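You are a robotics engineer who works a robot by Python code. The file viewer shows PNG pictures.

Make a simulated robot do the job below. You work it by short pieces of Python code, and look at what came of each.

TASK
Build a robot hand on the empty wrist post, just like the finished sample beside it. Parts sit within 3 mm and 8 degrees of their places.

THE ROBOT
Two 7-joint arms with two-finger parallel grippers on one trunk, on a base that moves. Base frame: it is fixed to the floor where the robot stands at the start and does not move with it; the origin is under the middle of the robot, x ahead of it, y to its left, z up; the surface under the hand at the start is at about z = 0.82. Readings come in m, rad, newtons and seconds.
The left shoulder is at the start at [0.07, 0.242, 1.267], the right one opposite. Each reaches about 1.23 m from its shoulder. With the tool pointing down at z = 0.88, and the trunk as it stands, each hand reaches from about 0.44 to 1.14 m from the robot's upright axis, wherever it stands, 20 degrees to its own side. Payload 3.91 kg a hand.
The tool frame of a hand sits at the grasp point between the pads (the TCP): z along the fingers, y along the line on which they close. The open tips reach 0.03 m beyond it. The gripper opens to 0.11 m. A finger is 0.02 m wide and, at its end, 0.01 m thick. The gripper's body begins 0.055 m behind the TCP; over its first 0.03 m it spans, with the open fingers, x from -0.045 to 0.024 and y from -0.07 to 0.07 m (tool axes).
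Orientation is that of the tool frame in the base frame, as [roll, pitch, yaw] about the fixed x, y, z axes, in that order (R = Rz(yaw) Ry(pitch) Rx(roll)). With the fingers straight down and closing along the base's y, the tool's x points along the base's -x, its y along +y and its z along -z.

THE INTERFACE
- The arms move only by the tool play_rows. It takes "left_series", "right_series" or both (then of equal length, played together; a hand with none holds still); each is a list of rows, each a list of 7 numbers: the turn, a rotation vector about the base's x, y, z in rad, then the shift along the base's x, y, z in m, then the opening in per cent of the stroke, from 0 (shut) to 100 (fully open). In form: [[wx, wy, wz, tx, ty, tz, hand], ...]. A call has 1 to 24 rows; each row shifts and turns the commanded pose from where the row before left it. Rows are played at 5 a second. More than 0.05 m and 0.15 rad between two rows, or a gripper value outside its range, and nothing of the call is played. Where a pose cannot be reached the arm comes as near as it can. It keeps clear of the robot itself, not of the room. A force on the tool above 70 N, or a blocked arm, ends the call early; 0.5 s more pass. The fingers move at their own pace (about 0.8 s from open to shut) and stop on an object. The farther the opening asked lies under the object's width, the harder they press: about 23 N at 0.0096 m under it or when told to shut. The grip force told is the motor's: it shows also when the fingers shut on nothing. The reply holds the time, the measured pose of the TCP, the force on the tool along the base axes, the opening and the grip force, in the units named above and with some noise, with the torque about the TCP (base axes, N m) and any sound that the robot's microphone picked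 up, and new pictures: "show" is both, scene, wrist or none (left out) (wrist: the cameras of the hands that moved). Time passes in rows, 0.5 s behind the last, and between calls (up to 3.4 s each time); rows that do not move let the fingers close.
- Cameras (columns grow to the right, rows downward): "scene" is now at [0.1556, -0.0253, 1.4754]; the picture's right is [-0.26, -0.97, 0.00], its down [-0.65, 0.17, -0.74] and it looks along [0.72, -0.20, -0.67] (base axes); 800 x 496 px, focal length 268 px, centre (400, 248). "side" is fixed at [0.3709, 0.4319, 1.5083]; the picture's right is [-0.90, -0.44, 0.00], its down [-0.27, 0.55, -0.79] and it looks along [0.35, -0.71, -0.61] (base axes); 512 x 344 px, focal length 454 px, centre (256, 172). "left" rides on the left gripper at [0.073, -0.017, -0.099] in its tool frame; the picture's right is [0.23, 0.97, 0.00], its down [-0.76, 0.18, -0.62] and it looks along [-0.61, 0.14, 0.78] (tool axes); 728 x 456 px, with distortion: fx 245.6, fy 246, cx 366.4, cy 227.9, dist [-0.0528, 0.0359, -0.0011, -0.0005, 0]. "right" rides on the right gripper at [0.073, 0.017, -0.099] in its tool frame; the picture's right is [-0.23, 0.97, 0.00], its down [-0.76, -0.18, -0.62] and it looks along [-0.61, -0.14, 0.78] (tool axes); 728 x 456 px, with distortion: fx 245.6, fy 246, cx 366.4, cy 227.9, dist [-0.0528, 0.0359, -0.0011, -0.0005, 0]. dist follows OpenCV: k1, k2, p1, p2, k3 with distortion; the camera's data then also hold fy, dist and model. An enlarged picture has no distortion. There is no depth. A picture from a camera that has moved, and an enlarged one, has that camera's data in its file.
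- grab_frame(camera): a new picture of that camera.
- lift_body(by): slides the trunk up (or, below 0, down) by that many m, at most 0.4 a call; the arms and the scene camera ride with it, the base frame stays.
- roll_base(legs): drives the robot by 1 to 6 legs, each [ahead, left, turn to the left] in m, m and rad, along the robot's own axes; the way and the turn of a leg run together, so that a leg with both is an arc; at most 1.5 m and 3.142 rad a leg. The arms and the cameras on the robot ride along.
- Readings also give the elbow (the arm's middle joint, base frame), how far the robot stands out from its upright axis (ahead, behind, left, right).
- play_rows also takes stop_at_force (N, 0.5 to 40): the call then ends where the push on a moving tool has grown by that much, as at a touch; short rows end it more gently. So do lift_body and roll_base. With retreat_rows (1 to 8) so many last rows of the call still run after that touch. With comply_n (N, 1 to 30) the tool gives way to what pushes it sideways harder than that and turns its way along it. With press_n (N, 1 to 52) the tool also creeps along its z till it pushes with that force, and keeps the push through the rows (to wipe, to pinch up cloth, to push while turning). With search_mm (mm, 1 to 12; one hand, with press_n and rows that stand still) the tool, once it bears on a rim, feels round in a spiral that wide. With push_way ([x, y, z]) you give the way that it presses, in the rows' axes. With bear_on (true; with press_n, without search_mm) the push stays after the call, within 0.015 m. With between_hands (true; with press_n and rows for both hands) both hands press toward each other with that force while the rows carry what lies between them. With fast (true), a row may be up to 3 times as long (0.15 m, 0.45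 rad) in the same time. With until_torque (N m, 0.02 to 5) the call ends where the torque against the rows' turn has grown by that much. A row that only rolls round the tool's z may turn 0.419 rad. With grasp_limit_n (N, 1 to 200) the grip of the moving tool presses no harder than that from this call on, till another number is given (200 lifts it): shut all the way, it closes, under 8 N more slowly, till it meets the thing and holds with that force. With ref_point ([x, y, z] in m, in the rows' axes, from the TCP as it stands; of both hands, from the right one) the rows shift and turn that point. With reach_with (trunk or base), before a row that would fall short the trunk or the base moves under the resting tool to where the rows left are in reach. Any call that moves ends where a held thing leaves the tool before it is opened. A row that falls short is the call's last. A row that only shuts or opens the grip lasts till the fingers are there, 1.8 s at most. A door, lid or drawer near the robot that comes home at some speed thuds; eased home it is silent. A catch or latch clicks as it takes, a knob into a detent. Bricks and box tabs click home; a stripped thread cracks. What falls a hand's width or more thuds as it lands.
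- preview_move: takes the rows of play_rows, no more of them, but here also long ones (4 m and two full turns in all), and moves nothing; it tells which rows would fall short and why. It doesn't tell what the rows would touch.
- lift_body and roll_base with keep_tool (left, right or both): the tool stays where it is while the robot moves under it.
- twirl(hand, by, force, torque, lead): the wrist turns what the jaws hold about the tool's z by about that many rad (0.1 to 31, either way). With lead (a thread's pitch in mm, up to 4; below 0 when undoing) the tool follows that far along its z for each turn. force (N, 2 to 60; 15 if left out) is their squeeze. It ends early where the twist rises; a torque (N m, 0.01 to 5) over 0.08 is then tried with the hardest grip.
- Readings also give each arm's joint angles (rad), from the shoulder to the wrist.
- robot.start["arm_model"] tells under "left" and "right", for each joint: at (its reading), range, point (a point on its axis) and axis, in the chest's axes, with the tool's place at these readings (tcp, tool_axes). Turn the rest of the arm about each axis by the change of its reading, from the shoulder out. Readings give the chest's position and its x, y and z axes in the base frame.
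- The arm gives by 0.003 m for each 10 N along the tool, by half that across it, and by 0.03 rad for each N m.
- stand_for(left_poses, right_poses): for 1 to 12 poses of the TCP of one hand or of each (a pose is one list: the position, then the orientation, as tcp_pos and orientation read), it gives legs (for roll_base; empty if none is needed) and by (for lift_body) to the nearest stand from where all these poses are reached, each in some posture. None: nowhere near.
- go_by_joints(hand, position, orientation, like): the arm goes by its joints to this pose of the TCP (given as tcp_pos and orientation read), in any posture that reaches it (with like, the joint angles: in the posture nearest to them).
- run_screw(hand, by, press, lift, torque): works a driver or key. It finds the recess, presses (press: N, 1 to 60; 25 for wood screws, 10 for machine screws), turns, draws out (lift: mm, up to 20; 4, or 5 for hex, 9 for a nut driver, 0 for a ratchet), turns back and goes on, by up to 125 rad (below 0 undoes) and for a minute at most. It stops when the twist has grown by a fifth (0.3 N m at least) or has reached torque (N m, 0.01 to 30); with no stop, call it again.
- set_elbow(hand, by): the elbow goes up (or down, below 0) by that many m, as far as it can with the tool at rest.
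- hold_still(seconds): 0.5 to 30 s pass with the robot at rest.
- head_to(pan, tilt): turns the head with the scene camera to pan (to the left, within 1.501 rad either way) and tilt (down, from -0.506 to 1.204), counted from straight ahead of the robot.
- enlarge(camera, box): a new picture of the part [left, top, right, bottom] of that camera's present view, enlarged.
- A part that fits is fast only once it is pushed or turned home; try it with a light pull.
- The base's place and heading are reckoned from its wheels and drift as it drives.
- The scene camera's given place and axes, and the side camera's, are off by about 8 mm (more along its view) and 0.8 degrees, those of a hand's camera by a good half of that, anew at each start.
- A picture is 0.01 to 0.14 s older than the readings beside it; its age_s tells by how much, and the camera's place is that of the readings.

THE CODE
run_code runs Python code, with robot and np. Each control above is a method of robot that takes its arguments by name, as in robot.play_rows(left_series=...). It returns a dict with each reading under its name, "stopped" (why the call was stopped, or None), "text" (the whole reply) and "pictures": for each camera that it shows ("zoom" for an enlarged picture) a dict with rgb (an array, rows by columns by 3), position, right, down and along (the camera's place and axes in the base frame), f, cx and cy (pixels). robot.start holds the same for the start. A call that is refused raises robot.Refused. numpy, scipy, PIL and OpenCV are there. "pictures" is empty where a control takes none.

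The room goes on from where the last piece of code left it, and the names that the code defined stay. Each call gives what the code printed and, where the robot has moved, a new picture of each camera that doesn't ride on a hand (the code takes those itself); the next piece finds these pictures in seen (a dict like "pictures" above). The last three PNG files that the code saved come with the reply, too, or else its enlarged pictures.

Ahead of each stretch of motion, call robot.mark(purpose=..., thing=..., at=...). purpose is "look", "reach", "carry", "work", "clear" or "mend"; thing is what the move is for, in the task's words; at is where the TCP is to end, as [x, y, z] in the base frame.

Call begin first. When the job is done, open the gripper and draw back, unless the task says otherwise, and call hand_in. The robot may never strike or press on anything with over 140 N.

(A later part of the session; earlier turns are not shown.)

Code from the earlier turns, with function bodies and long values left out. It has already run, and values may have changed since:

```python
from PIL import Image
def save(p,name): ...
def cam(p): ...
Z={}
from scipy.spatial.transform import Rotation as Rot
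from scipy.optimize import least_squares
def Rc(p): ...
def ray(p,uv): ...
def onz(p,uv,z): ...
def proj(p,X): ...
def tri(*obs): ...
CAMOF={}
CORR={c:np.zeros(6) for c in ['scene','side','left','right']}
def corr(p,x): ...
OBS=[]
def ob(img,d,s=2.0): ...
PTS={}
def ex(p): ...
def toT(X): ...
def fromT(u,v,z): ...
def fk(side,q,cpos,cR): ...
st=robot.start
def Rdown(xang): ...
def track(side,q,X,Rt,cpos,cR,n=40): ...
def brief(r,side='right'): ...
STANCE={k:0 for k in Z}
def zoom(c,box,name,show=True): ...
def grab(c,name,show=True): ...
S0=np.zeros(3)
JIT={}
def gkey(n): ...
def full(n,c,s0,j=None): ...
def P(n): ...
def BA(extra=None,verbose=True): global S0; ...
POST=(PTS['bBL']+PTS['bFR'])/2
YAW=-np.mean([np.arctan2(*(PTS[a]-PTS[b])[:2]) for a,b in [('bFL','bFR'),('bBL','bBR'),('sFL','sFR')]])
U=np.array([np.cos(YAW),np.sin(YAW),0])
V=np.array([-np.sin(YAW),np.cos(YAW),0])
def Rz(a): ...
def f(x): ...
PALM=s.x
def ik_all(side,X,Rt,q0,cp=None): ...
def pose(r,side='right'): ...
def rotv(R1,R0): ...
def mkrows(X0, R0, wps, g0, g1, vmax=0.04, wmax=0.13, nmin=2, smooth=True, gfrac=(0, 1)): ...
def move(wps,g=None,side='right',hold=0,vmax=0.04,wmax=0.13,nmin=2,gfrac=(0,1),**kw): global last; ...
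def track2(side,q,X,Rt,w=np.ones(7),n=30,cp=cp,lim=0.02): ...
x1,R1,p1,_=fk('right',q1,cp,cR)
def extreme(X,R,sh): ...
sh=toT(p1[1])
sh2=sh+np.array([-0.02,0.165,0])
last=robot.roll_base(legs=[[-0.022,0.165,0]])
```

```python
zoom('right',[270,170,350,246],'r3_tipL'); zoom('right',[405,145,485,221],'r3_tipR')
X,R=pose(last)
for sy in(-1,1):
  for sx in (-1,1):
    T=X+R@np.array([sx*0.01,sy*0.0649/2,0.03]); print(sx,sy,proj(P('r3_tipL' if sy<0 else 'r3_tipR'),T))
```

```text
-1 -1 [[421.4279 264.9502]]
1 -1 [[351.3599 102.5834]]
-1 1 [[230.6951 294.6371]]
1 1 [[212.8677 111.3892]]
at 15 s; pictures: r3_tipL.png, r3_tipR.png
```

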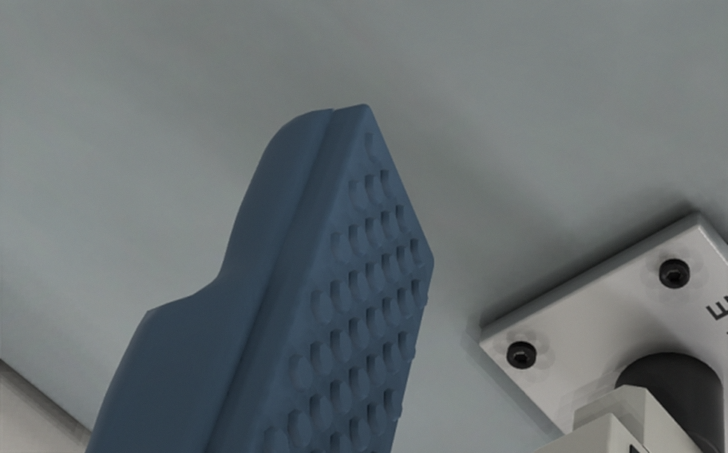

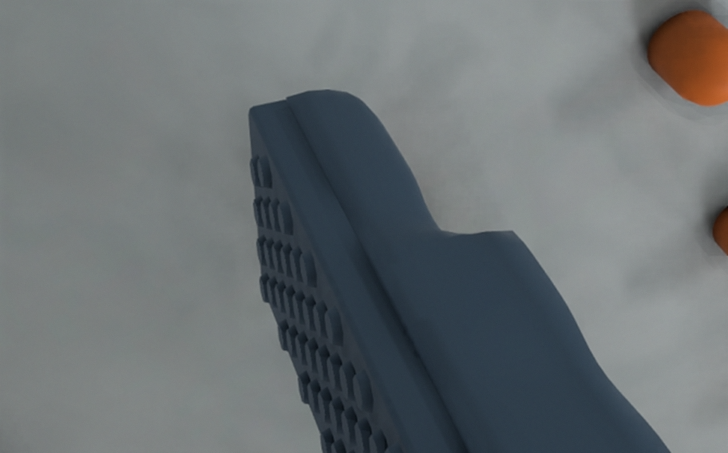

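```python
X,R=pose(last); print(R.T@(np.array(Z['r3']['position'])-X)); print(R.T@Rc(Z['r3']))
X_,R_=pose(st); print(R_.T@(np.array(Z['right0']['position'])-X_)); print(R_.T@Rc(Z['right0']))
ob('r2_post',dict(bFR=(405,117),bBR=(230,214),bBL=(296,388),bFL=(456,310),bpFR=(446,61),bpFL=(500,307),bpBL=(277,413),bpBR=(190,204),ten=(422,333),f1=(37,134)))
ob('r2_rack',dict(f1=(445,392),f2=(378,256),f3=(332,164),rFL=(485,367),rBL=(392,423)))
ob('r3_post',dict(bBR=(181,35),bBL=(318,359),bFL=(522,219),bpBL=(300,410),bpFL=(585,216),bpBR=(127,23),ten=(416,126)))
ob('r3_sample',dict(sFR=(301,99),sBR=(178,165),sFL=(409,231),spFR=(321,58),spFL=(451,226),pinend=(182,303),kBR=(265,235),kTR=(263,291),kBL=(376,352),pBR=(250,210),pBRb=(189,239)))
ob('r3_caps',dict(c3=(345,113),c2=(392,250),c1=(437,353)),3)
ob('r3',dict(c4=(137,46)),1.0); ob('r2',dict(c4=(274,168)),1.0); ob('r1',dict(c4=(261,146),c5=(152,156)),1.0)
ob('c4_post',dict(bBL=(102,361),bFL=(149,421),bFR=(251,374),bpFL=(147,444),bpFR=(275,385),ten=(180,314),f1=(289,132),f2=(339,127),f3=(372,117),f4=(441,85),f5=(495,47),rs=(254,219),rs2=(499,114),rFL=(258,244),rBL=(226,206),rFR=(526,131),c4=(156,32),
   P_bn=(686,162),P_fn=(719,159),P_bf=(643,71),P_ff=(680,69),P_hole=(696,171),P_t1=(679,223),P_t2=(716,222)),1.5)
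ob('s_palm3',dict(P_bn=(262,164),P_fn=(314,150),P_bf=(161,60),P_ff=(213,48),P_hole=(287,174),P_t1=(285,262),P_t2=(339,246)))
ob('s_rack',dict(f5=(345,37),rs2=(364,117),rFR=(399,124)))
ob('c4_sample',dict(sFL=(319,223),sFR=(398,192),sBL=(295,184),ph=(459,297),pt=(347,346),ps=(408,330),c1=(368,451),c2=(430,417),c3=(498,384),bFL=(657,316),bBL=(623,271),bFR=(734,280)),1.5)
SS={0:np.r_[S0],2:np.zeros(3)}
def full(n,c,ss,j=None):
    q=corr(Z[n],c if j is None else c+j)
    if STANCE[n] in ss:
        s0=ss[STANCE[n]]; R=Rz(s0[2]); c0=np.array([0.19,0.29,0])
        q['position']=R@(q['position']-c0)+c0+np.array([s0[0],s0[1],0])
        for k in('right','down','along'): q[k]=R@q[k]
    return q
def P(n): return full(n,CORR[CAMOF[n]],SS,JIT.get(gkey(n)))
TOOL=[('r3_tipL',pose(last),0.0649,1,-1,(367,103),3),('r3_tipL',pose(last),0.0649,-1,-1,(435,260),4),('r3_tipR',pose(last),0.0649,1,1,(248,107),3),
      ('right0',pose(st),0.1098,1,-1,(274,195),1),('right0',pose(st),0.1098,-1,-1,(288,219),1),('right0',pose(st),0.1098,1,1,(468,154),1)]
TP=np.array([0.009,0.0007,0.03])
def BA(extra=None,verbose=True):
    global TP
    names=sorted({o[1] for o in OBS}); names=[n for n in names if len({gkey(o[0]) for o in OBS if o[1]==n})>1]
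    for n in names:
        if n not in PTS: PTS[n]=tri(*[(P(o[0]),o[2]) for o in OBS if o[1]==n])[0]
    ob_=[o for o in OBS if o[1] in names]; imgs=sorted({o[0] for o in ob_}); gs=sorted({gkey(i) for i in imgs if CAMOF[i]!='side'})
    cams=list(CORR); sk=list(SS); na=27+3*len(sk)
    x0=np.r_[np.concatenate([CORR[c] for c in cams]),TP,np.concatenate([SS[k] for k in sk]),np.concatenate([JIT.get(g,np.zeros(6)) for g in gs]),np.concatenate([PTS[n] for n in names])]
    n0=na+6*len(gs); idx={n:i for i,n in enumerate(names)}
    D={im:([idx[o[1]] for o in ob_ if o[0]==im],np.array([o[2] for o in ob_ if o[0]==im]),np.array([[o[3]] for o in ob_ if o[0]==im]),gs.index(gkey(im)) if CAMOF[im]!='side' else None) for im in imgs}
    def f(x):
        cc={c:x[6*i:6*i+6] for i,c in enumerate(cams)}; X=x[n0:].reshape(-1,3); J=x[na:n0].reshape(-1,6); ss=dict(zip(sk,x[27:na].reshape(-1,3))); tp=x[24:27]
        r=[]
        for im in imgs:
            ii,uv,sg,g=D[im]; q=full(im,cc[CAMOF[im]],ss,None if g is None else J[g])
            r.append(((proj(q,X[ii])-uv)/sg).ravel())
        for im,(Xt,Rt),gap,sx,sy,uv,sg in TOOL:
            r.append((proj(corr(Z[im],cc[CAMOF[im]]),Xt+Rt@np.array([sx*tp[0],sy*(gap/2+tp[1]),tp[2]]))[0]-uv)/sg)
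        r.append((tp-np.array([.009,.0007,.03]))/np.array([.001,.0007,.001]))
        for c in cams: r.append(cc[c]/((1 if c in('scene','side') else 0.55)*np.array([.005,.005,.009,.009,.009,.009])))
        r.append((x[27:na].reshape(-1,3)/np.array([.005,.005,.006])).ravel()); r.append((J/np.array([.0003,.0003,.0003,.001,.001,.001])).ravel())
        if extra: r.append(np.array(extra(dict(zip(names,X)))))
        return np.concatenate(r)
    s=least_squares(f,x0,loss='soft_l1',f_scale=1.5,x_scale=0.001,max_nfev=15)
    for i,c in enumerate(cams): CORR[c]=s.x[6*i:6*i+6]
    TP=s.x[24:27]; SS.update(zip(sk,s.x[27:na].reshape(-1,3))); JIT.update(zip(gs,s.x[na:n0].reshape(-1,6)))
    PTS.update(zip(names,s.x[n0:].reshape(-1,3)))
    if verbose:
        sd=np.sqrt(np.diag(np.linalg.inv(s.jac.T@s.jac)))
        for i,c in enumerate(cams): print(c,(CORR[c][:3]*1000).round(2),np.degrees(CORR[c][3:]).round(2),'sd',(sd[6*i:6*i+3]*1000).round(1),np.degrees(sd[6*i+3:6*i+6]).round(2))
        print('SS',SS,'TP',TP,'post sd',(sd[n0+3*idx['ten']:][:3]*1000).round(2))
        for o in ob_:
            e=proj(P(o[0]),PTS[o[1]])[0]-o[2]
            if np.linalg.norm(e)>2*o[3]: print('res',o[0],o[1],e)
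    return s
def reframe():
    global POST,YAW,U,V
    POST=(PTS['bBL']+PTS['bFR']+PTS['bBR']+PTS['bFL'])/4; POST[2]=0
    YAW=-np.mean([np.arctan2(*(PTS[a]-PTS[b])[:2]) for a,b in [('bFL','bFR'),('bBL','bBR'),('sFL','sFR'),('rs','rs2')]]);U=np.array([np.cos(YAW),np.sin(YAW),0]);V=np.array([-np.sin(YAW),np.cos(YAW),0])
    print('POST',POST,YAW)
s=BA(ex); reframe()
for k,v in PTS.items(): print(k,toT(v))
```

```text
[ 0.0716  0.0173 -0.097 ]
[[-0.2269 -0.7599 -0.6091]
 [ 0.9739 -0.1766 -0.1425]
 [ 0.0008 -0.6256  0.7802]]
[ 0.0712  0.0173 -0.0983]
[[-0.2286 -0.7607 -0.6075]
 [ 0.9736 -0.1777 -0.1437]
 [ 0.0013 -0.6242  0.7812]]
scene [0.68 7.31 2.29] [-0.12  0.05  0.55] sd [2.4 2.5 3.8] [0.13 0.14 0.15]
side [-0.89  0.98  3.3 ] [ 0.5   0.05 -0.22] sd [3.1 3.4 4. ] [0.19 0.17 0.15]
left [-0.78  1.89 -1.43] [-0.17 -0.08 -0.09] sd [1.7 1.7 1.8] [0.24 0.21 0.18]
right [-3.42 -1.31  4.83] [-0.46  0.37  0.03] sd [0.4 0.7 1.5] [0.15 0.14 0.13]
SS {0: array([-0.0002,  0.0006,  0.0007]), 2: array([0.0004, 0.0001, 0.0005])} TP [0.0094 0.0001 0.0298] post sd [0.74 0.79 1.67]
res c4_post rFL [3.6828 0.6578]
POST [ 0.783  -0.1198  0.    ] -0.20046505061366773
bBL [0.0263 0.0358 0.8274]
bFL [-0.0258  0.0363  0.8273]
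bFR [-0.0262 -0.0359  0.8273]
bpFL [-0.0391  0.045   0.8246]
bpFR [-0.0401 -0.0444  0.8249]
c1 [-0.0248  0.2815  0.8267]
c2 [-0.0213  0.23    0.8268]
c3 [-0.0207  0.1733  0.827 ]
c4 [ 0.2659 -0.1569  0.829 ]
c5 [ 0.2341 -0.3372  0.8303]
f1 [ 0.0688 -0.1208  0.9063]
f2 [ 0.0685 -0.1608  0.8918]
f3 [ 0.0683 -0.1869  0.8885]
f4 [ 0.0678 -0.2408  0.8922]
kBL [0.2095 0.2189 0.8847]
kBR [0.2093 0.1549 0.8846]
kTL [0.2106 0.219  0.9078]
kTR [0.2089 0.1547 0.9087]
pBL [0.2113 0.2316 0.8794]
pBR [0.2099 0.1472 0.88  ]
pMR [0.2093 0.1466 0.9138]
pTL [0.2116 0.2307 0.9305]
pTR [0.2097 0.1466 0.9315]
ph [0.0617 0.1635 0.8359]
pinend [0.2216 0.1341 0.9222]
ps [0.0625 0.2079 0.8226]
pt [0.0616 0.2573 0.8363]
rBL [ 0.0891 -0.096   0.8383]
rFL [ 0.0494 -0.0955  0.8385]
rs [ 0.0691 -0.1028  0.8401]
sBR [0.2475 0.1523 0.8273]
sFL [0.1961 0.225  0.8273]
sFR [0.1954 0.1528 0.8273]
spFL [0.1825 0.2336 0.8245]
spFR [0.1815 0.144  0.8238]
tBL [0.2107 0.2551 0.8798]
tTL [0.2114 0.2549 0.8987]
tTR [0.2103 0.231  0.8999]
ten [-0.     -0.0003  0.8763]
wBL [0.2106 0.2174 0.8575]
wBR [0.2095 0.1613 0.8578]
bBR [ 0.0257 -0.0362  0.8274]
sBL [0.2483 0.2246 0.8273]
P_bf [ 0.0161 -0.364   0.8886]
P_bn [-0.0533 -0.3372  0.8793]
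P_ff [ 0.0059 -0.3873  0.8872]
P_fn [-0.0684 -0.3488  0.8868]
P_hole [-0.0658 -0.3339  0.882 ]
P_t1 [-0.0709 -0.3295  0.8433]
P_t2 [-0.088  -0.3412  0.8526]
bpBL [0.0344 0.0447 0.8238]
bpBR [ 0.0342 -0.0443  0.8239]
f5 [ 0.0695 -0.2833  0.9034]
pBRb [0.2322 0.1458 0.8807]
rFR [ 0.0446 -0.3039  0.8418]
rs2 [ 0.0744 -0.3087  0.8314]
at 15 s; pictures: none, as the robot has not moved
```

```python
for i in range(5):
    r=robot.grab_frame(camera='right'); p=r['pictures']['right']
    if i==0: print(r.keys())
    print(p['position'],p['along'],r.get('right_tcp_pos'),r.get('right_orientation'))
print(last['right_tcp_pos'],last['right_orientation'],Z['r3']['position'],Z['r3']['along'])
def reframe():
    global POST,YAW,U,V
    POST=(PTS['bBL']+PTS['bFR']+PTS['bBR']+PTS['bFL'])/4; POST[2]=0
    a=[np.arctan2(*(PTS[a]-PTS[b])[:2]) for a,b in [('bFL','bFR'),('bBL','bBR'),('sFL','sFR'),('f1','f4')]]
    YAW=-np.mean(a);U=np.array([np.cos(YAW),np.sin(YAW),0]);V=np.array([-np.sin(YAW),np.cos(YAW),0])
    print('POST',POST,YAW,np.round(a,4))
reframe()
ZT=PTS['bFL'][2]-0.0100
PM=dict(P_bn=(.012,.042,.0735),P_fn=(-.012,.042,.0735),P_bf=(.012,-.042,.0735),P_ff=(-.012,-.042,.0735),P_hole=(0,.042,.0645),P_t1=(.012,.066,.0415),P_t2=(-.012,.066,.0415))
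def fitpalm(x0,pre='P_',z=None):
    oo=[o for o in OBS if o[1].startswith(pre)]
    def f(x): return np.concatenate([(proj(P(o[0]),np.array([x[0],x[1],x[3] if z is None else z])+Rz(x[2])@np.array(PM['P_'+o[1][len(pre):]]))[0]-o[2])/o[3] for o in oo])
    s=least_squares(f,x0); print(s.x,s.fun.round(1)); return s.x
PALM=fitpalm([*PALM[:3],ZT],z=ZT)
```

```text
dict_keys(['stopped', 'text', 'taken', 'pictures'])
[ 0.8322 -0.1688  1.1504] [ 0.4427  0.4385 -0.7821] None None
[ 0.8322 -0.1688  1.1504] [ 0.4427  0.4385 -0.7821] None None
[ 0.8322 -0.1688  1.1504] [ 0.4427  0.4385 -0.7821] None None
[ 0.8322 -0.1688  1.1504] [ 0.4427  0.4385 -0.7821] None None
[ 0.8322 -0.1688  1.1504] [ 0.4427  0.4385 -0.7821] None None
[0.8847, -0.1176, 1.0532] [3.141, -0.003, -2.131] [ 0.8322 -0.1688  1.1504] [ 0.4427  0.4385 -0.7821]
POST [ 0.783  -0.1198  0.    ] -0.20902725283000942 [0.2069 0.2096 0.2107 0.2089]
[ 0.6849 -0.4605  0.896   0.8173] [-3.5 -0.8  0.4  0.2 -0.2 -0.4 -0.2  0.  -0.  -0.2 -0.9  1.8  0.1  1.5  0.5 -0.7  0.6 -0.8  0.5 -0.4 -0.3 -0.8  0.3  0.1  1.3 -0.8  0.3 -0.3]
at 15 s; pictures: none, as the robot has not moved
```

```python
def shoulder():
    cp_=np.array(last['chest position']);cR_=np.array(last['chest axes']).T
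    return toT(cp_+cR_@np.array([0.0554,-0.2414,0.0016]))
_move=move
def move(wps,g=None,side='right',**kw):
    if side=='right':
        X0,R0=pose(last); sh=shoulder(); pts=[(X0,R0)]+list(wps); m=9
        for (a,Ra),(b,Rb) in zip(pts[:-1],pts[1:]):
            for t in np.linspace(0,1,8): m=min(m,extreme(np.array(a)+t*(np.array(b)-np.array(a)),Rb,sh)[0])
        assert m>-0.35,m
    return _move(wps,g,side,**kw)
def camintool(name):
    X,R=pose(last); print('cam in tool',R.T@(np.array(Z[name]['position'])-X))
Rp=Rdown(PALM[2]-np.pi/2)
robot.mark(purpose="reach",thing="palm",at=[float(PALM[0]),float(PALM[1]),0.896])
move([(np.array([PALM[0],PALM[1],0.955]),Rp)],g=0.055)
grab('right','r4'); camintool('r4'); zoom('side',[260,95,350,185],'s4')
```

```text
t 18.1 stopped None
right tcp [ 0.6842 -0.4624  0.9542] T [-0.0256 -0.3556  0.9542] ori [-3.135, 0.009, -0.671] F [-0.7, 0.8, 0.2] M [0.04, 0.0, 0.02] gap 0.0557 grip 0.1
q [0.578, 1.295, -0.866, 1.351, 1.4, -1.257, -2.7] elbowT [-0.5097 -0.3085  1.3122] base [0.2043, 0.4628, -0.216] chest [0.2168, 0.4544, 1.445]
   right joints allow a turn about the tool's z of : [5.76, -0.175]
   stops so far : 1
err mm (u,v,z) [-0.3 -2.  -0.8] rot err deg [0.62 0.17 0.22] rows 13
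cam in tool [ 0.0724  0.0167 -0.0967]
at 18 s; pictures: scene, side, r4.png, s4.png
```

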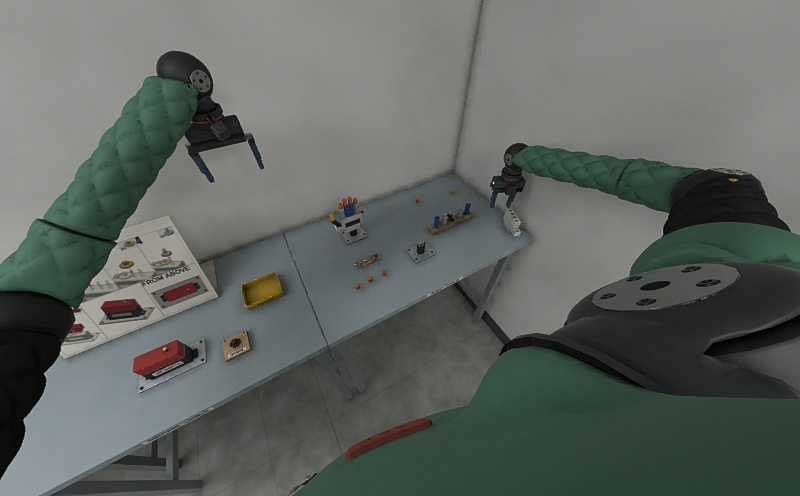

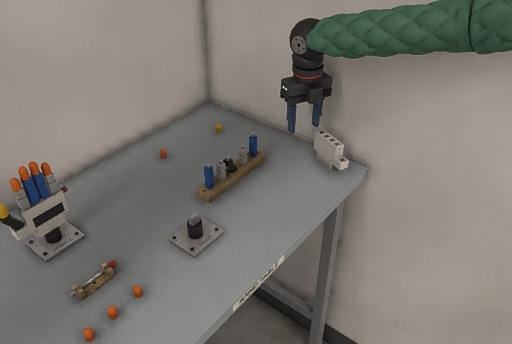

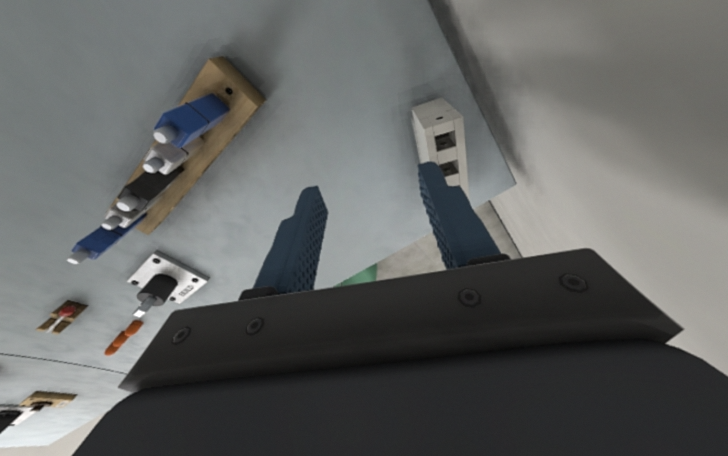

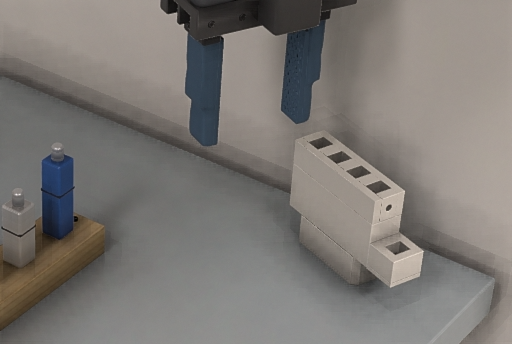

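```python
print(last['text'])
zoom('right',[385,85,505,200],'r4_palm'); zoom('side',[295,122,375,179],'s_palm4'); zoom('scene',[485,195,545,250],'c5_palm')
```

```text
time_s: 18.1
left_tcp_pos: [1.0572, 0.3048, 1.2647]
left_orientation: [3.141, -0.002, 2.921]
left_wrist_force: [0.2, -0.3, -0.1]
left_moment: [-0.02, 0.01, -0.03]
left_finger_gap: 0.11
left_grip_force: 0.1
left_joint angles: [1.159, 0.323, -0.904, 1.51, 1.094, -2.023, 0.939]
left_elbow: [0.8359, 0.7186, 1.2554]
right_tcp_pos: [0.6842, -0.4624, 0.9542]
right_orientation: [-3.135, 0.009, -0.671]
right_wrist_force: [-0.7, 0.8, 0.2]
right_moment: [0.04, 0.0, 0.02]
right_finger_gap: 0.0557
right_grip_force: 0.1
right_joint angles: [0.578, 1.295, -0.866, 1.351, 1.4, -1.257, -2.7]
right_elbow: [0.2204, -0.3159, 1.3122]
right joints allow a turn about the tool's z of: [5.76, -0.175]
trunk travel left (down, up): [-0.89, 0.05]
robot x, y, heading: [0.2043, 0.4628, -0.216]
stands out: [0.932, 0.27, 0.478, 0.872]
chest position: [0.2168, 0.4544, 1.445]
chest axes: [[0.9756, -0.2193, -0.0092], [0.2193, 0.9756, 0.0045], [0.008, -0.0065, 0.9999]]
head pan, tilt: [-0.499, 0.852]
stops so far: 1
at 18 s; pictures: r4_palm.png, s_palm4.png, c5_palm.png
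```

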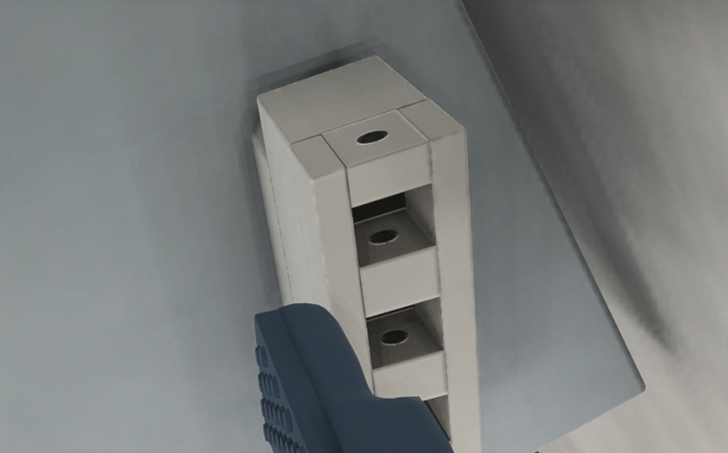

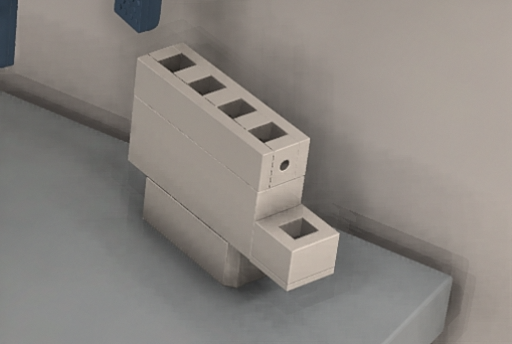

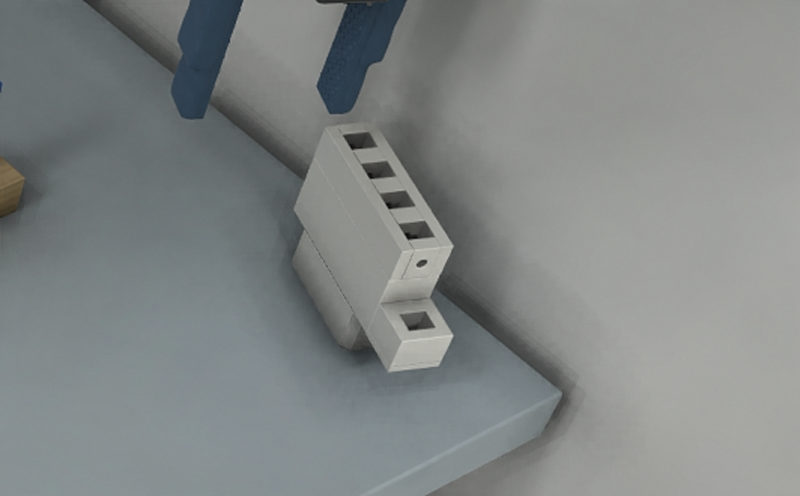

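```python
zoom('right',[130,45,280,190],'r4_rack'); zoom('right',[55,175,220,330],'r4_post'); zoom('right',[400,0,728,260],'r4_wall')
```

```text
at 18 s; pictures: r4_rack.png, r4_post.png, r4_wall.png
```

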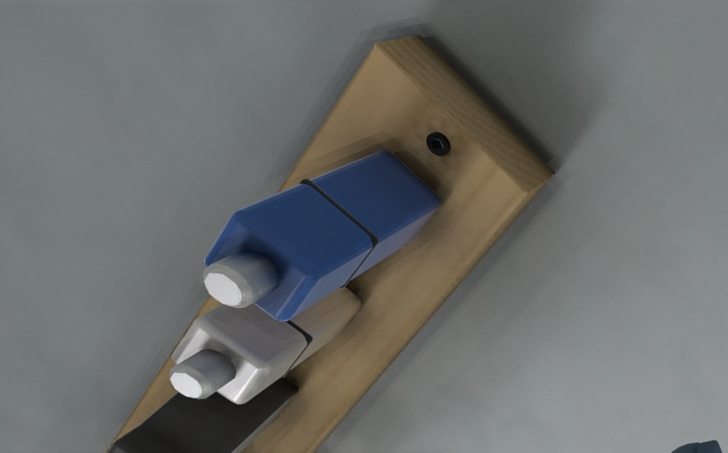

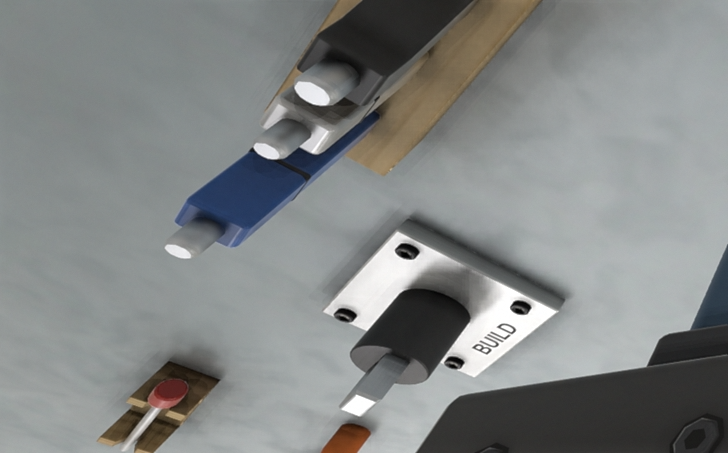

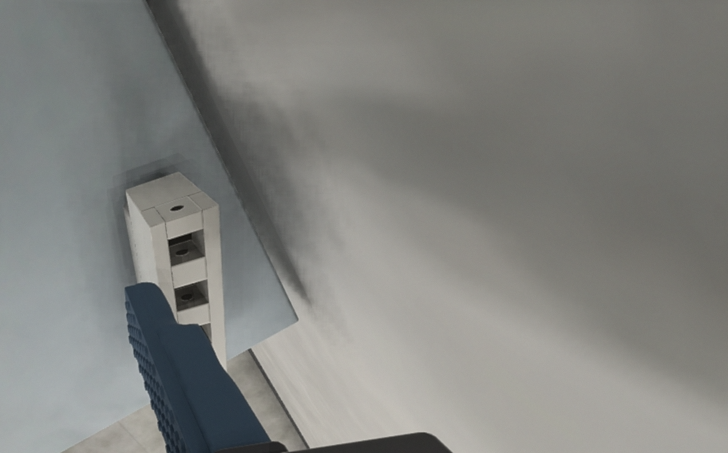

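```python
ob('r4_palm',dict(Q_bf=(315,178),Q_ff=(466,130),Q_hole2=(372,137),Q_bfl=(257,97),Q_ffl=(376,56)))
ob('s_palm4',dict(Q_bn=(264,153),Q_fn=(310,138),Q_bf=(138,57),Q_ff=(184,43),Q_hole=(284,165),Q_t1=(292,252),Q_t2=(339,233),Q_bfl=(128,161)))
ob('c5_palm',dict(Q_bn=(403,250),Q_fn=(453,246),Q_bf=(326,127),Q_ff=(371,123),Q_hole=(421,263),Q_t1=(401,340),Q_t2=(452,335),Q_bfl=(294,210)))
PM.update(P_hole2=(0,-.042,.0645),P_bfl=(.012,-.042,.022),P_ffl=(-.012,-.042,.022))
ob('r4_rack',dict(f5=(223,289),f4=(186,385),rs2=(438,144),rFR=(530,195)))
ob('r4_post',dict(f3=(312,94),f2=(266,151),f1=(178,251),bBR=(406,252),bBL=(344,316),bFR=(521,309),bFL=(454,363),ten=(357,405),bpBR=(398,230),bpFR=(558,310),bpFL=(473,377),bpBL=(323,312),rFL=(385,176)))
TOOL+=[('r4_palm',pose(last),0.0557,1,1,(254,315),3)]
OBS[:]=[o for o in OBS if not o[1].startswith('P_')]
s=BA(ex); reframe()
for k,v in PTS.items():
    if k[0] in 'fQr' or k in('ten','bFL'): print(k,toT(v))
ZT=PTS['bFL'][2]-0.0100
PALM=fitpalm([0.63,-0.5,0.9,ZT],pre='Q_'); print(toT([PALM[0],PALM[1],PALM[3]]),np.degrees(PALM[2]-YAW))
print('table edge',toT(onz(P('r4_wall'),(298,320),ZT)),toT(onz(P('r4_wall'),(143,0),ZT)))
print('baseboard foot',toT(onz(P('r4_wall'),(249,350),0)),toT(onz(P('r4_wall'),(305,450),0)), 'top',toT(onz(P('r4_wall'),(252,348),0.1)))
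```

```text
scene [0.96 6.73 5.43] [-0.14  0.01  0.59] sd [2.1 2.2 2.3] [0.12 0.11 0.11]
side [0.32 0.05 7.43] [ 0.45 -0.09 -0.2 ] sd [2.8 3.2 2.3] [0.17 0.15 0.13]
left [-1.46  1.69 -0.5 ] [-0.19 -0.1  -0.09] sd [1.6 1.7 1.7] [0.24 0.22 0.17]
right [-3.26 -1.38  5.51] [-0.51  0.32  0.03] sd [0.3 0.7 1.2] [0.13 0.1  0.09]
SS {0: array([-0.0003,  0.001 ,  0.0011]), 2: array([0.0002, 0.0003, 0.0013])} TP [ 0.0094 -0.0001  0.0297] post sd [0.52 0.72 1.48]
res c4_post rFL [3.6454 0.6966]
POST [ 0.7837 -0.1195  0.    ] -0.209577153946691 [0.2076 0.2103 0.2109 0.2096]
bFL [-0.026   0.036   0.8273]
f1 [ 0.0697 -0.1197  0.9063]
f2 [ 0.0698 -0.1595  0.892 ]
f3 [ 0.0698 -0.1857  0.8884]
f4 [ 0.0697 -0.2396  0.8919]
rBL [ 0.0897 -0.0949  0.8382]
rFL [ 0.0501 -0.0947  0.8383]
rs [ 0.0699 -0.1018  0.84  ]
ten [-0.     -0.0003  0.8765]
f5 [ 0.0698 -0.2793  0.9053]
rFR [ 0.0489 -0.3052  0.8388]
rs2 [ 0.0694 -0.2984  0.8399]
Q_bf [-0.0321 -0.4016  0.8905]
Q_bfl [-0.0324 -0.4009  0.8387]
Q_bn [-0.111  -0.3699  0.8931]
Q_ff [-0.0407 -0.4231  0.8901]
Q_fn [-0.1196 -0.3913  0.8924]
Q_hole [-0.1146 -0.3817  0.8824]
Q_t1 [-0.1318 -0.3633  0.858 ]
Q_t2 [-0.1425 -0.3813  0.8618]
[ 0.6274 -0.4922  0.9947  0.8173] [-1.8  1.3  1.2 -0.4  0.7  0.7  0.1 -0.3  1.5 -1.1 -0.6  1.5  0.2  0.3 -1.   0.2 -0.9 -0.6  0.1  0.5  0.1  0.   0.1  0.5 -0.9 -0.8 -0.6  1.   0.3
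  0.  -1.1 -0.3  1.  -1.1 -0.   0.4  0.4  0.8  0.5  0.2 -1.2 -0.8]
[-0.0754 -0.397   0.8173] 68.99928961120546
table edge [-0.1682 -0.4429  0.8173] [ 0.0163 -0.443   0.8173]
baseboard foot [-0.8972 -0.4504  0.    ] [-1.4422 -0.4395  0.    ] top [-0.8072 -0.4543  0.1   ]
at 18 s; pictures: none, as the robot has not moved
```

```python
zoom('side',[255,15,365,140],'s_grip'); zoom('scene',[470,135,545,220],'c5_grip'); zoom('scene',[440,290,560,390],'c5_floor')
X,R=pose(last); p=P('r4')
for uv in [(175,311),(591,249),(120,387),(682,329)]:
    o,d=ray(p,uv); o=R.T@(o-X); d=R.T@d
    print(uv,[ (o+d*(x-o[0])/d[0]).round(4) for x in (0.016,0.02,0.024)])
```

```text
(175, 311) [array([ 0.016 , -0.0639, -0.0468]), array([ 0.02  , -0.0583, -0.0501]), array([ 0.024 , -0.0527, -0.0533])]
(591, 249) [array([ 0.016 ,  0.0594, -0.0475]), array([ 0.02  ,  0.056 , -0.0507]), array([ 0.024 ,  0.0526, -0.0539])]
(120, 387) [array([ 0.016 , -0.0642, -0.068 ]), array([ 0.02  , -0.0586, -0.0697]), array([ 0.024 , -0.0529, -0.0714])]
(682, 329) [array([ 0.016 ,  0.0593, -0.0681]), array([ 0.02  ,  0.056 , -0.0698]), array([ 0.024 ,  0.0526, -0.0715])]
at 18 s; pictures: s_grip.png, c5_grip.png, c5_floor.png
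```

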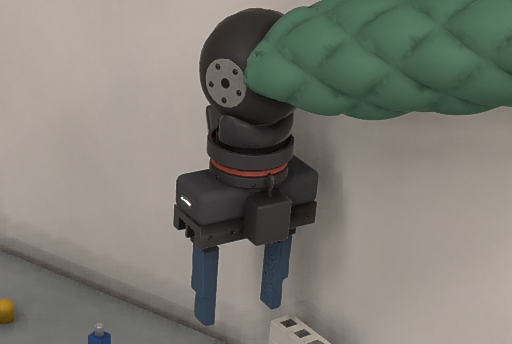

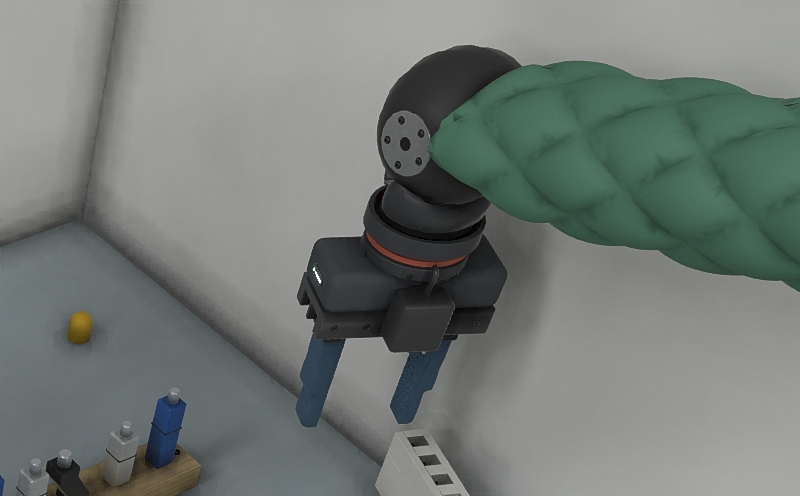

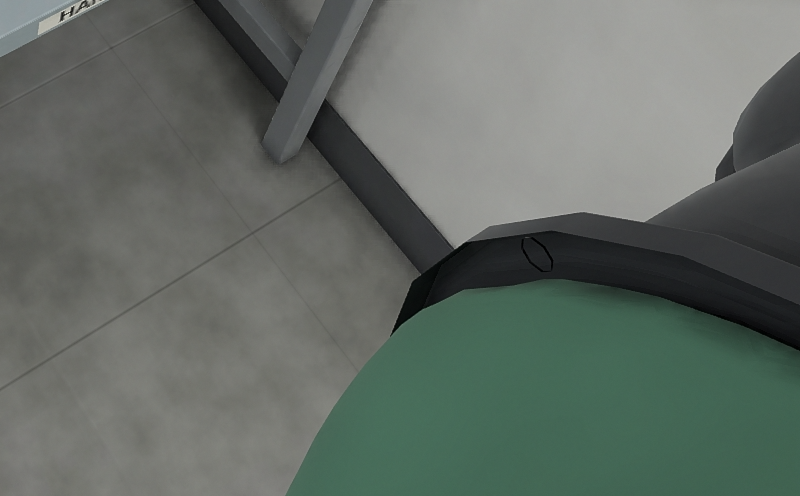

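```python
for uv in [(342,180),(420,275),(195,3)]: print('foot',toT(onz(P('c5_floor'),uv,0)))
for uv in [(330,103),(455,247)]: print('top',[toT(onz(P('c5_floor'),uv,z)) for z in (0.08,0.1)])
Z['st0']=st['pictures']['scene'];CAMOF['st0']='scene';STANCE['st0']=0
Z['sd0']=st['pictures']['side'];CAMOF['sd0']='side';STANCE['sd0']=0
def vline(obs):
    A=[];b=[]
    for n,uv in obs:
        o,d=ray(P(n),uv); nn=np.array([-d[1],d[0]]);nn/=np.linalg.norm(nn);A.append(nn);b.append(nn@o[:2])
    x=np.linalg.lstsq(np.array(A),np.array(b),rcond=None)[0]; return toT([*x,0]),np.array(A)@x-b
print(vline([('c5_grip',(118,5)),('c5_grip',(87,205)),('b',(684,5)),('b',(662,80)),('r1',(160,228))]))
print('table corner',toT(onz(P('c5_grip'),(80,222),ZT)),toT(onz(P('b'),(657,91),ZT)))
# camera housing outline
Z['sd1']=last['pictures'].get('side') if last['pictures'] else None
```

```text
foot [-0.1888 -0.4469 -0.    ]
foot [-0.3305 -0.4461  0.    ]
foot [ 0.1173 -0.4466  0.    ]
top [array([-0.1198, -0.4629,  0.08  ]), array([-0.1253, -0.4518,  0.1   ])]
top [array([-0.337 , -0.4645,  0.08  ]), array([-0.3398, -0.4534,  0.1   ])]
(array([ 0.3735, -0.4468,  0.    ]), array([-0.0023, -0.0001,  0.0031, -0.0018,  0.0011]))
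table corner [ 0.3718 -0.4402  0.8173] [ 0.3742 -0.4426  0.8173]
at 18 s; pictures: none, as the robot has not moved
```

```python
def hull(g):
    pts=[(x,y,z) for x in(-.024,.024) for y in(-.056,.056) for z in(-.054,-.105)]
    pts+=[(-.045,y,z) for y in(-.02,.02) for z in(-.055,-.1)]
    pts+=[(x,s*(g/2+.016),z) for x in(-.01,.01) for s in(-1,1) for z in(.03,-.054)]
    for c,rad in [((.078,.018,-.105),.026),((0,0,-.19),.056)]:
        pts+=[np.array(c)+rad*np.array(d)/np.linalg.norm(d) for d in [(i,j,k) for i in(-1,0,1) for j in(-1,0,1) for k in(-1,0,1) if (i,j,k)!=(0,0,0)]]
    return np.array(pts)
def toTm(X): X=np.atleast_2d(X)-POST; return np.c_[X@U,X@V,X[:,2]]
def wallgap(wps,g):
    pts=[pose(last)]+list(wps); out=[]
    for (a,Ra),(b,Rb) in zip(pts[:-1],pts[1:]):
        m=9
        for t in np.linspace(0,1,10):
            R=Rot.from_rotvec(t*rotv(Rb,Ra)).as_matrix()@Ra
            m=min(m,toTm(a+t*(b-a)+hull(g)@R.T)[:,1].min()+0.447)
        out.append(round(m,4))
    return out
def tilt(R,deg): return R@Rot.from_rotvec([0,np.radians(deg),0]).as_matrix()   # +deg: fingers point toward tool +x
PALM[3]=ZT
Rl=Rz(PALM[2]); Po=np.array([PALM[0],PALM[1],ZT])
Rg=tilt(Rdown(PALM[2]-np.pi/2),38); print(Rl.T@Rg[:,2])
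Xg=Po+Rl@np.array([0,0.012,0.0565])-0.015*Rg[:,2]; Xpre=Xg-0.065*Rg[:,2]
print(wallgap([(Xpre,Rg),(Xg,Rg)],0.045),toT(Xg),toT(Xpre))
X0,R0=pose(last)
Rpost=Rz(YAW-PALM[2])@Rg
print(robot.preview_move(right_series=[[*rotv(Rg,R0),*(Xpre-X0),40],[0,0,0,*(Xg-Xpre),40],[0,0,0,0,0,0.1,20],[*rotv(Rpost,Rg),*(fromT(0,0.02,0.98)-Xg-[0,0,0.1]),20],[0,0,0,0,0,-0.06,20]])['text'])
robot.mark(purpose="reach",thing="palm",at=Xg.tolist())
move([(Xpre,Rg)],g=0.046,vmax=0.03,wmax=0.11)
grab('right','r5'); camintool('r5'); zoom('side',[290,100,390,185],'s5')
```

```text
[ 0.     -0.6157 -0.788 ]
[np.float64(0.0144), np.float64(0.0105)] [-0.0952 -0.3894  0.8857] [-0.1326 -0.3751  0.9369]
every row is in reach
t 21.0 stopped None
right tcp [ 0.5749 -0.4561  0.9395] T [-0.1342 -0.3727  0.9395] ori [-3.138, -0.67, -0.591] F [0.0, 0.3, 0.0] M [0.01, 0.01, 0.0] gap 0.0457 grip 0.1
q [0.243, 1.628, -1.025, 1.724, 0.426, -0.356, -1.684] elbowT [-0.6074 -0.3359  1.4517] base [0.2043, 0.4628, -0.216] chest [0.2161, 0.4544, 1.444]
   right joints allow a turn about the tool's z of : [4.712, -1.222]
   stops so far : 1
err mm (u,v,z) [-1.7  2.4  2.6] rot err deg [-0.08 -0.41 -0.73] rows 8
cam in tool [ 0.0733  0.0156 -0.0973]
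at 21 s; pictures: scene, side, r5.png, s5.png
```

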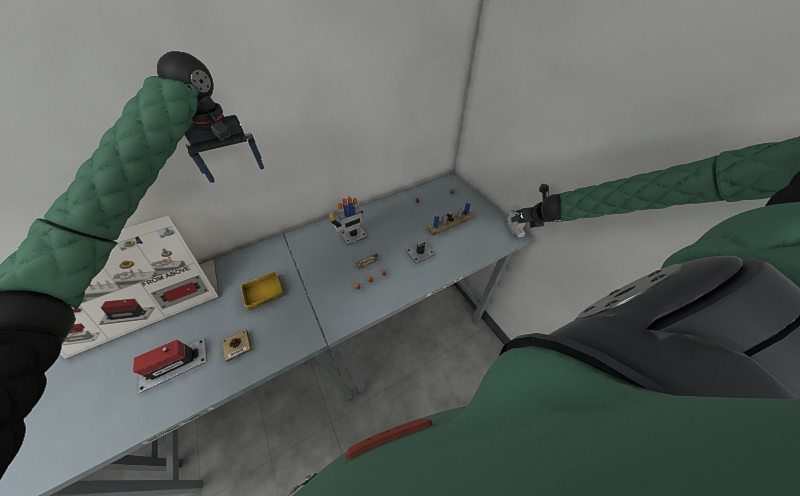

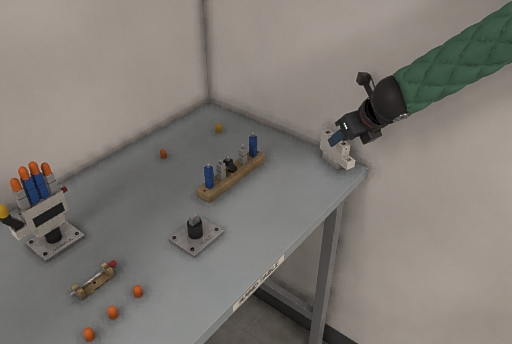

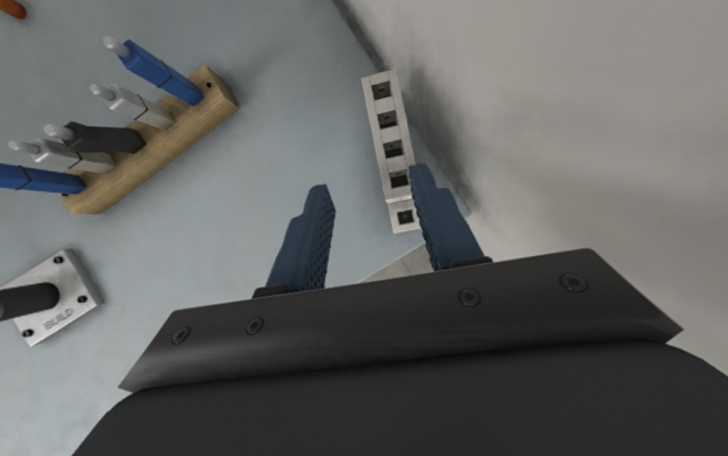

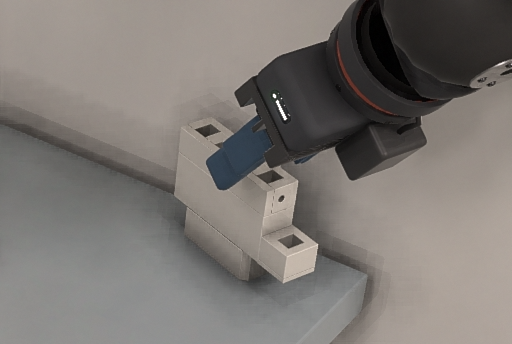

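```python
zoom('right',[325,62,445,152],'r5_a'); zoom('right',[340,150,460,240],'r5_b'); zoom('right',[0,25,250,225],'r5_rack'); zoom('right',[0,240,120,355],'r5_post',False)
```

```text
at 21 s; pictures: r5_a.png, r5_b.png, r5_rack.png
```

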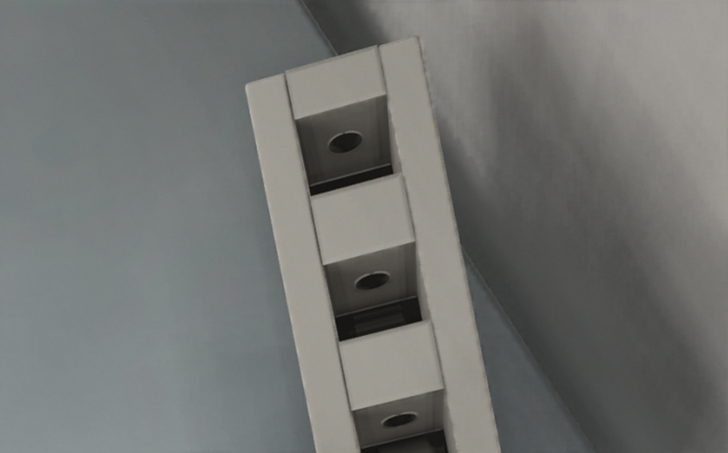

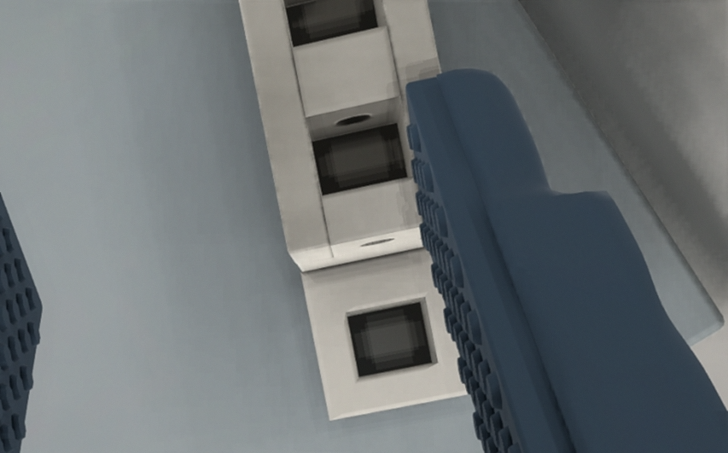

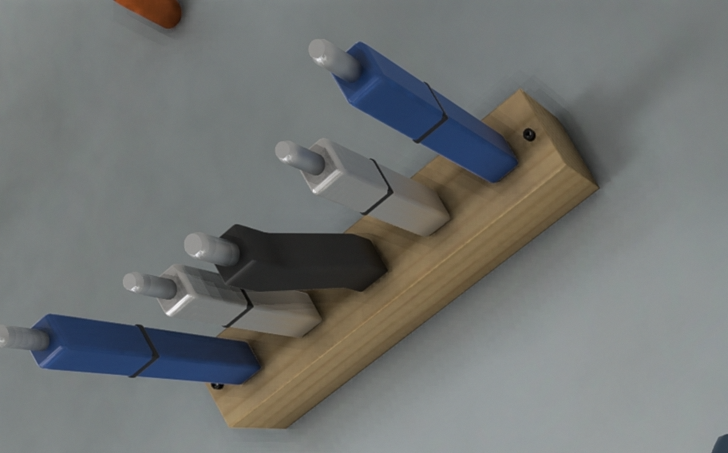

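```python
ob('r5_a',dict(Q_bf=(246,86),Q_ff=(419,37)))
ob('r5_b',dict(Q_bn=(288,252),Q_t1=(329,420),Q_hole=(378,242)))
ob('r5_rack',dict(f5=(319,49),f4=(285,151),f3=(194,246),f2=(131,283),rs2=(529,134),rFR=(562,162)))
TOOL+=[('r5_b',pose(last),0.0457,1,1,(406,83),3),('r5_b',pose(last),0.0457,-1,-1,(42,305),4)]
s=BA(ex); reframe(); ZT=PTS['bFL'][2]-0.0100
PALM=fitpalm(PALM,pre='Q_'); Rl=Rz(PALM[2]); Po=np.array([PALM[0],PALM[1],PALM[3]])
loc=lambda X:(Rl.T@(X-Po)*1000).round(1)
for k in PTS:
    if k[0]=='Q': print(k,loc(PTS[k]))
zt=Po[2]+0.0735
for im,uvs,z in [('r5_a',[(295,120),(387,95),(310,196),(401,173),(324,265),(415,241),(339,342),(429,320),(352,411),(443,388)],zt),('r5_b',[(293,46),(386,26),(305,118),(398,96),(321,195)],zt),('r5_b',[(346,313),(426,297),(358,378),(437,362),(329,420)],Po[2]+0.0415)]:
    print([loc(onz(P(im),uv,z))[:2].tolist() for uv in uvs])
print(loc(pose(last)[0]))
```

```text
scene [0.95 6.72 4.56] [-0.16  0.04  0.57] sd [2.2 2.3 2.5] [0.13 0.12 0.13]
side [0.35 0.07 5.25] [ 0.43 -0.04 -0.1 ] sd [2.9 3.2 2.5] [0.17 0.15 0.14]
left [-1.22  1.72 -0.67] [-0.19 -0.1  -0.09] sd [1.6 1.7 1.7] [0.24 0.21 0.17]
right [-3.63 -1.68  6.01] [-0.51  0.48  0.06] sd [0.3 0.7 1.3] [0.13 0.11 0.11]
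SS {0: array([-0.0002,  0.0014,  0.0001]), 2: array([0.0005, 0.0004, 0.0007])} TP [ 0.0093 -0.0001  0.0305] post sd [0.57 0.73 1.54]
res c4_post rFL [3.8395 0.7994]
res r4_palm Q_bf [10.0862 -0.0165]
res r4_palm Q_ff [4.6698 0.256 ]
res s_palm4 Q_bf [2.8884 9.3265]
res s_palm4 Q_ff [0.8723 7.8534]
res s_palm4 Q_hole [4.7927 0.4301]
res s_palm4 Q_t1 [ 5.3602 -0.4012]
res c5_palm Q_bf [-1.1551  5.7458]
res c5_palm Q_ff [1.1056 4.0745]
res c5_palm Q_t1 [4.0963 0.71  ]
res c5_palm Q_bfl [-5.2581 -1.7154]
res r5_a Q_bf [-4.8568 -1.4991]
res r5_a Q_ff [-9.4003 -1.3741]
res r5_b Q_bn [-9.9338 -0.0932]
res r5_b Q_t1 [-4.2005 -0.0637]
res r5_b Q_hole [-8.6061 -0.1868]
res r5_rack f5 [12.2448 -2.8622]
res r5_rack f4 [ 7.6532 -0.5609]
res r5_rack f3 [4.044  0.5696]
res r5_rack rs2 [16.1931 -1.9091]
res r5_rack rFR [22.035   1.3366]
POST [ 0.7834 -0.1195  0.    ] -0.2093334770756421 [0.2085 0.209  0.2109 0.2089]
[ 0.624  -0.4937  1.0093  0.8134] [ 2.4  0.7  2.8 -1.2  3.7  0.3  3.8  0.3  3.6 -0.8  1.9  4.5  2.2  3.1  0.3  3.8 -0.   2.8  2.3  3.3  2.9  2.7  2.5  2.9  0.4  2.5  0.3  3.2  0.8
  1.9 -1.5  1.9  0.4  0.9  0.7  2.3  1.6  2.7  1.5  1.8 -1.5  1.1 -7.  -3.3 -5.6 -5.  -1.5  0.8 -0.3  0.1 -1.9 -0.9]
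Q_bf [ 11.  -41.6  72.5]
Q_bfl [ 13.3 -43.   23.9]
Q_bn [12.6 42.  77.8]
Q_ff [-12.1 -41.3  72.7]
Q_fn [-8.1 43.3 78.4]
Q_hole [ 0.8 42.4 68. ]
Q_t1 [12.4 65.7 44.3]
Q_t2 [-6.5 68.3 47.8]
[[4.9, -34.4], [-7.6, -34.1], [5.0, -24.0], [-7.3, -23.7], [5.1, -14.6], [-7.2, -14.5], [5.2, -4.1], [-6.9, -3.9], [5.4, 5.3], [-6.9, 5.3]]
[[5.4, 15.6], [-6.8, 16.0], [5.8, 25.2], [-6.5, 25.2], [5.8, 35.5]]
[[5.9, 50.1], [-6.7, 50.2], [6.1, 60.4], [-6.3, 60.5], [11.9, 66.0]]
[  5.7  61.6 126.1]
at 21 s; pictures: none, as the robot has not moved
```

```python
zoom('side',[295,122,375,179],'s_palm5',False)
a=Z['s_palm4']['rgb'].astype(float);b=Z['s_palm5']['rgb'].astype(float)
Image.fromarray(np.clip(np.dstack([a.mean(2),b.mean(2),b.mean(2)]),0,255).astype('uint8')).resize((1024,688)).save('diff.png')
save(Z['r5_post'],'r5_post.png')
OBS_ALL=list(OBS); OBS[:]=[o for o in OBS if not o[0].startswith('r5')]
s=BA(ex,False); reframe()
o5=[o for o in OBS_ALL if o[0].startswith('r5')]
def f(x): return np.concatenate([(proj(full(o[0],CORR['right']+x,SS),PTS[o[1]])[0]-o[2])/Z[o[0]]['f']*1000 for o in o5])
print(f(np.zeros(6)).round(1)); s=least_squares(f,np.zeros(6)); print(s.x*1000,s.fun.round(1))
for g,j in JIT.items(): print(g[:4],(j*1000).round(1))
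```

```text
POST [ 0.7837 -0.1193  0.    ] -0.2098366698086923 [0.2079 0.2106 0.2112 0.2097]
[ -91.8  -14.1  -99.4   -8.8 -101.6  -15.8  -79.   -28.9  -97.   -21.    17.    18.7   12.9    9.9   14.8    4.9   18.     5.7    9.6    7.2   17.9
   12.8]
[-21.9594 -16.4743   1.5391 -66.8108  37.9109  13.4307] [ -5.9  -9.   -5.7  -3.7  -6.1  15.7  -6.1 -14.7  -8.3   4.5  10.1  -2.6  -0.3   1.7  -9.4  10.3 -13.2  18.1  18.6 -18.7  36.4  -6.5]
('left', np.float64(0.7904), np.float64(0.0125), np.float64(1.1841)) [-0.   0.  -0.  -0.1 -0.1 -0.1]
('right', np.float64(0.836), np.float64(-0.2256), np.float64(1.0406)) [ 0.  -0.1 -0.  -0.   0.4  0.1]
('scene', np.float64(0.1556), np.float64(-0.0253), np.float64(1.4754)) [-0.   0.   0.   0.2 -0.1  0.2]
('scene', np.float64(0.3215), np.float64(0.2231), np.float64(1.642)) [ 0.   0.  -0.  -0.2  0.2  0.1]
('right', np.float64(0.814), np.float64(-0.3416), np.float64(1.1487)) [ 0.   0.   0.   0.1  0.2 -0.2]
('right', np.float64(0.8322), np.float64(-0.1688), np.float64(1.1504)) [-0.  -0.   0.1 -0.  -0.1  0.2]
('right', np.float64(0.9541), np.float64(-0.1084), np.float64(1.2193)) [-0.   0.1 -0.  -0.2 -0.2 -0.2]
('scene', np.float64(0.3347), np.float64(0.391), np.float64(1.6421)) [ 0.  -0.  -0.  -0.   0.2 -0.2]
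('right', np.float64(0.7308), np.float64(-0.5219), np.float64(1.05)) [ 0.1  0.1 -0.1 -0.3  0.  -0.2]
('scene', np.float64(0.3319), np.float64(0.3858), np.float64(1.6428)) [-0.  -0.  -0.   0.  -0.2 -0. ]
('right', np.float64(0.5636), np.float64(-0.4677), np.float64(1.0612)) [-11.   -2.4   8.    0.3   0.9  -0.7]
at 21 s; pictures: diff.png, r5_post.png
```

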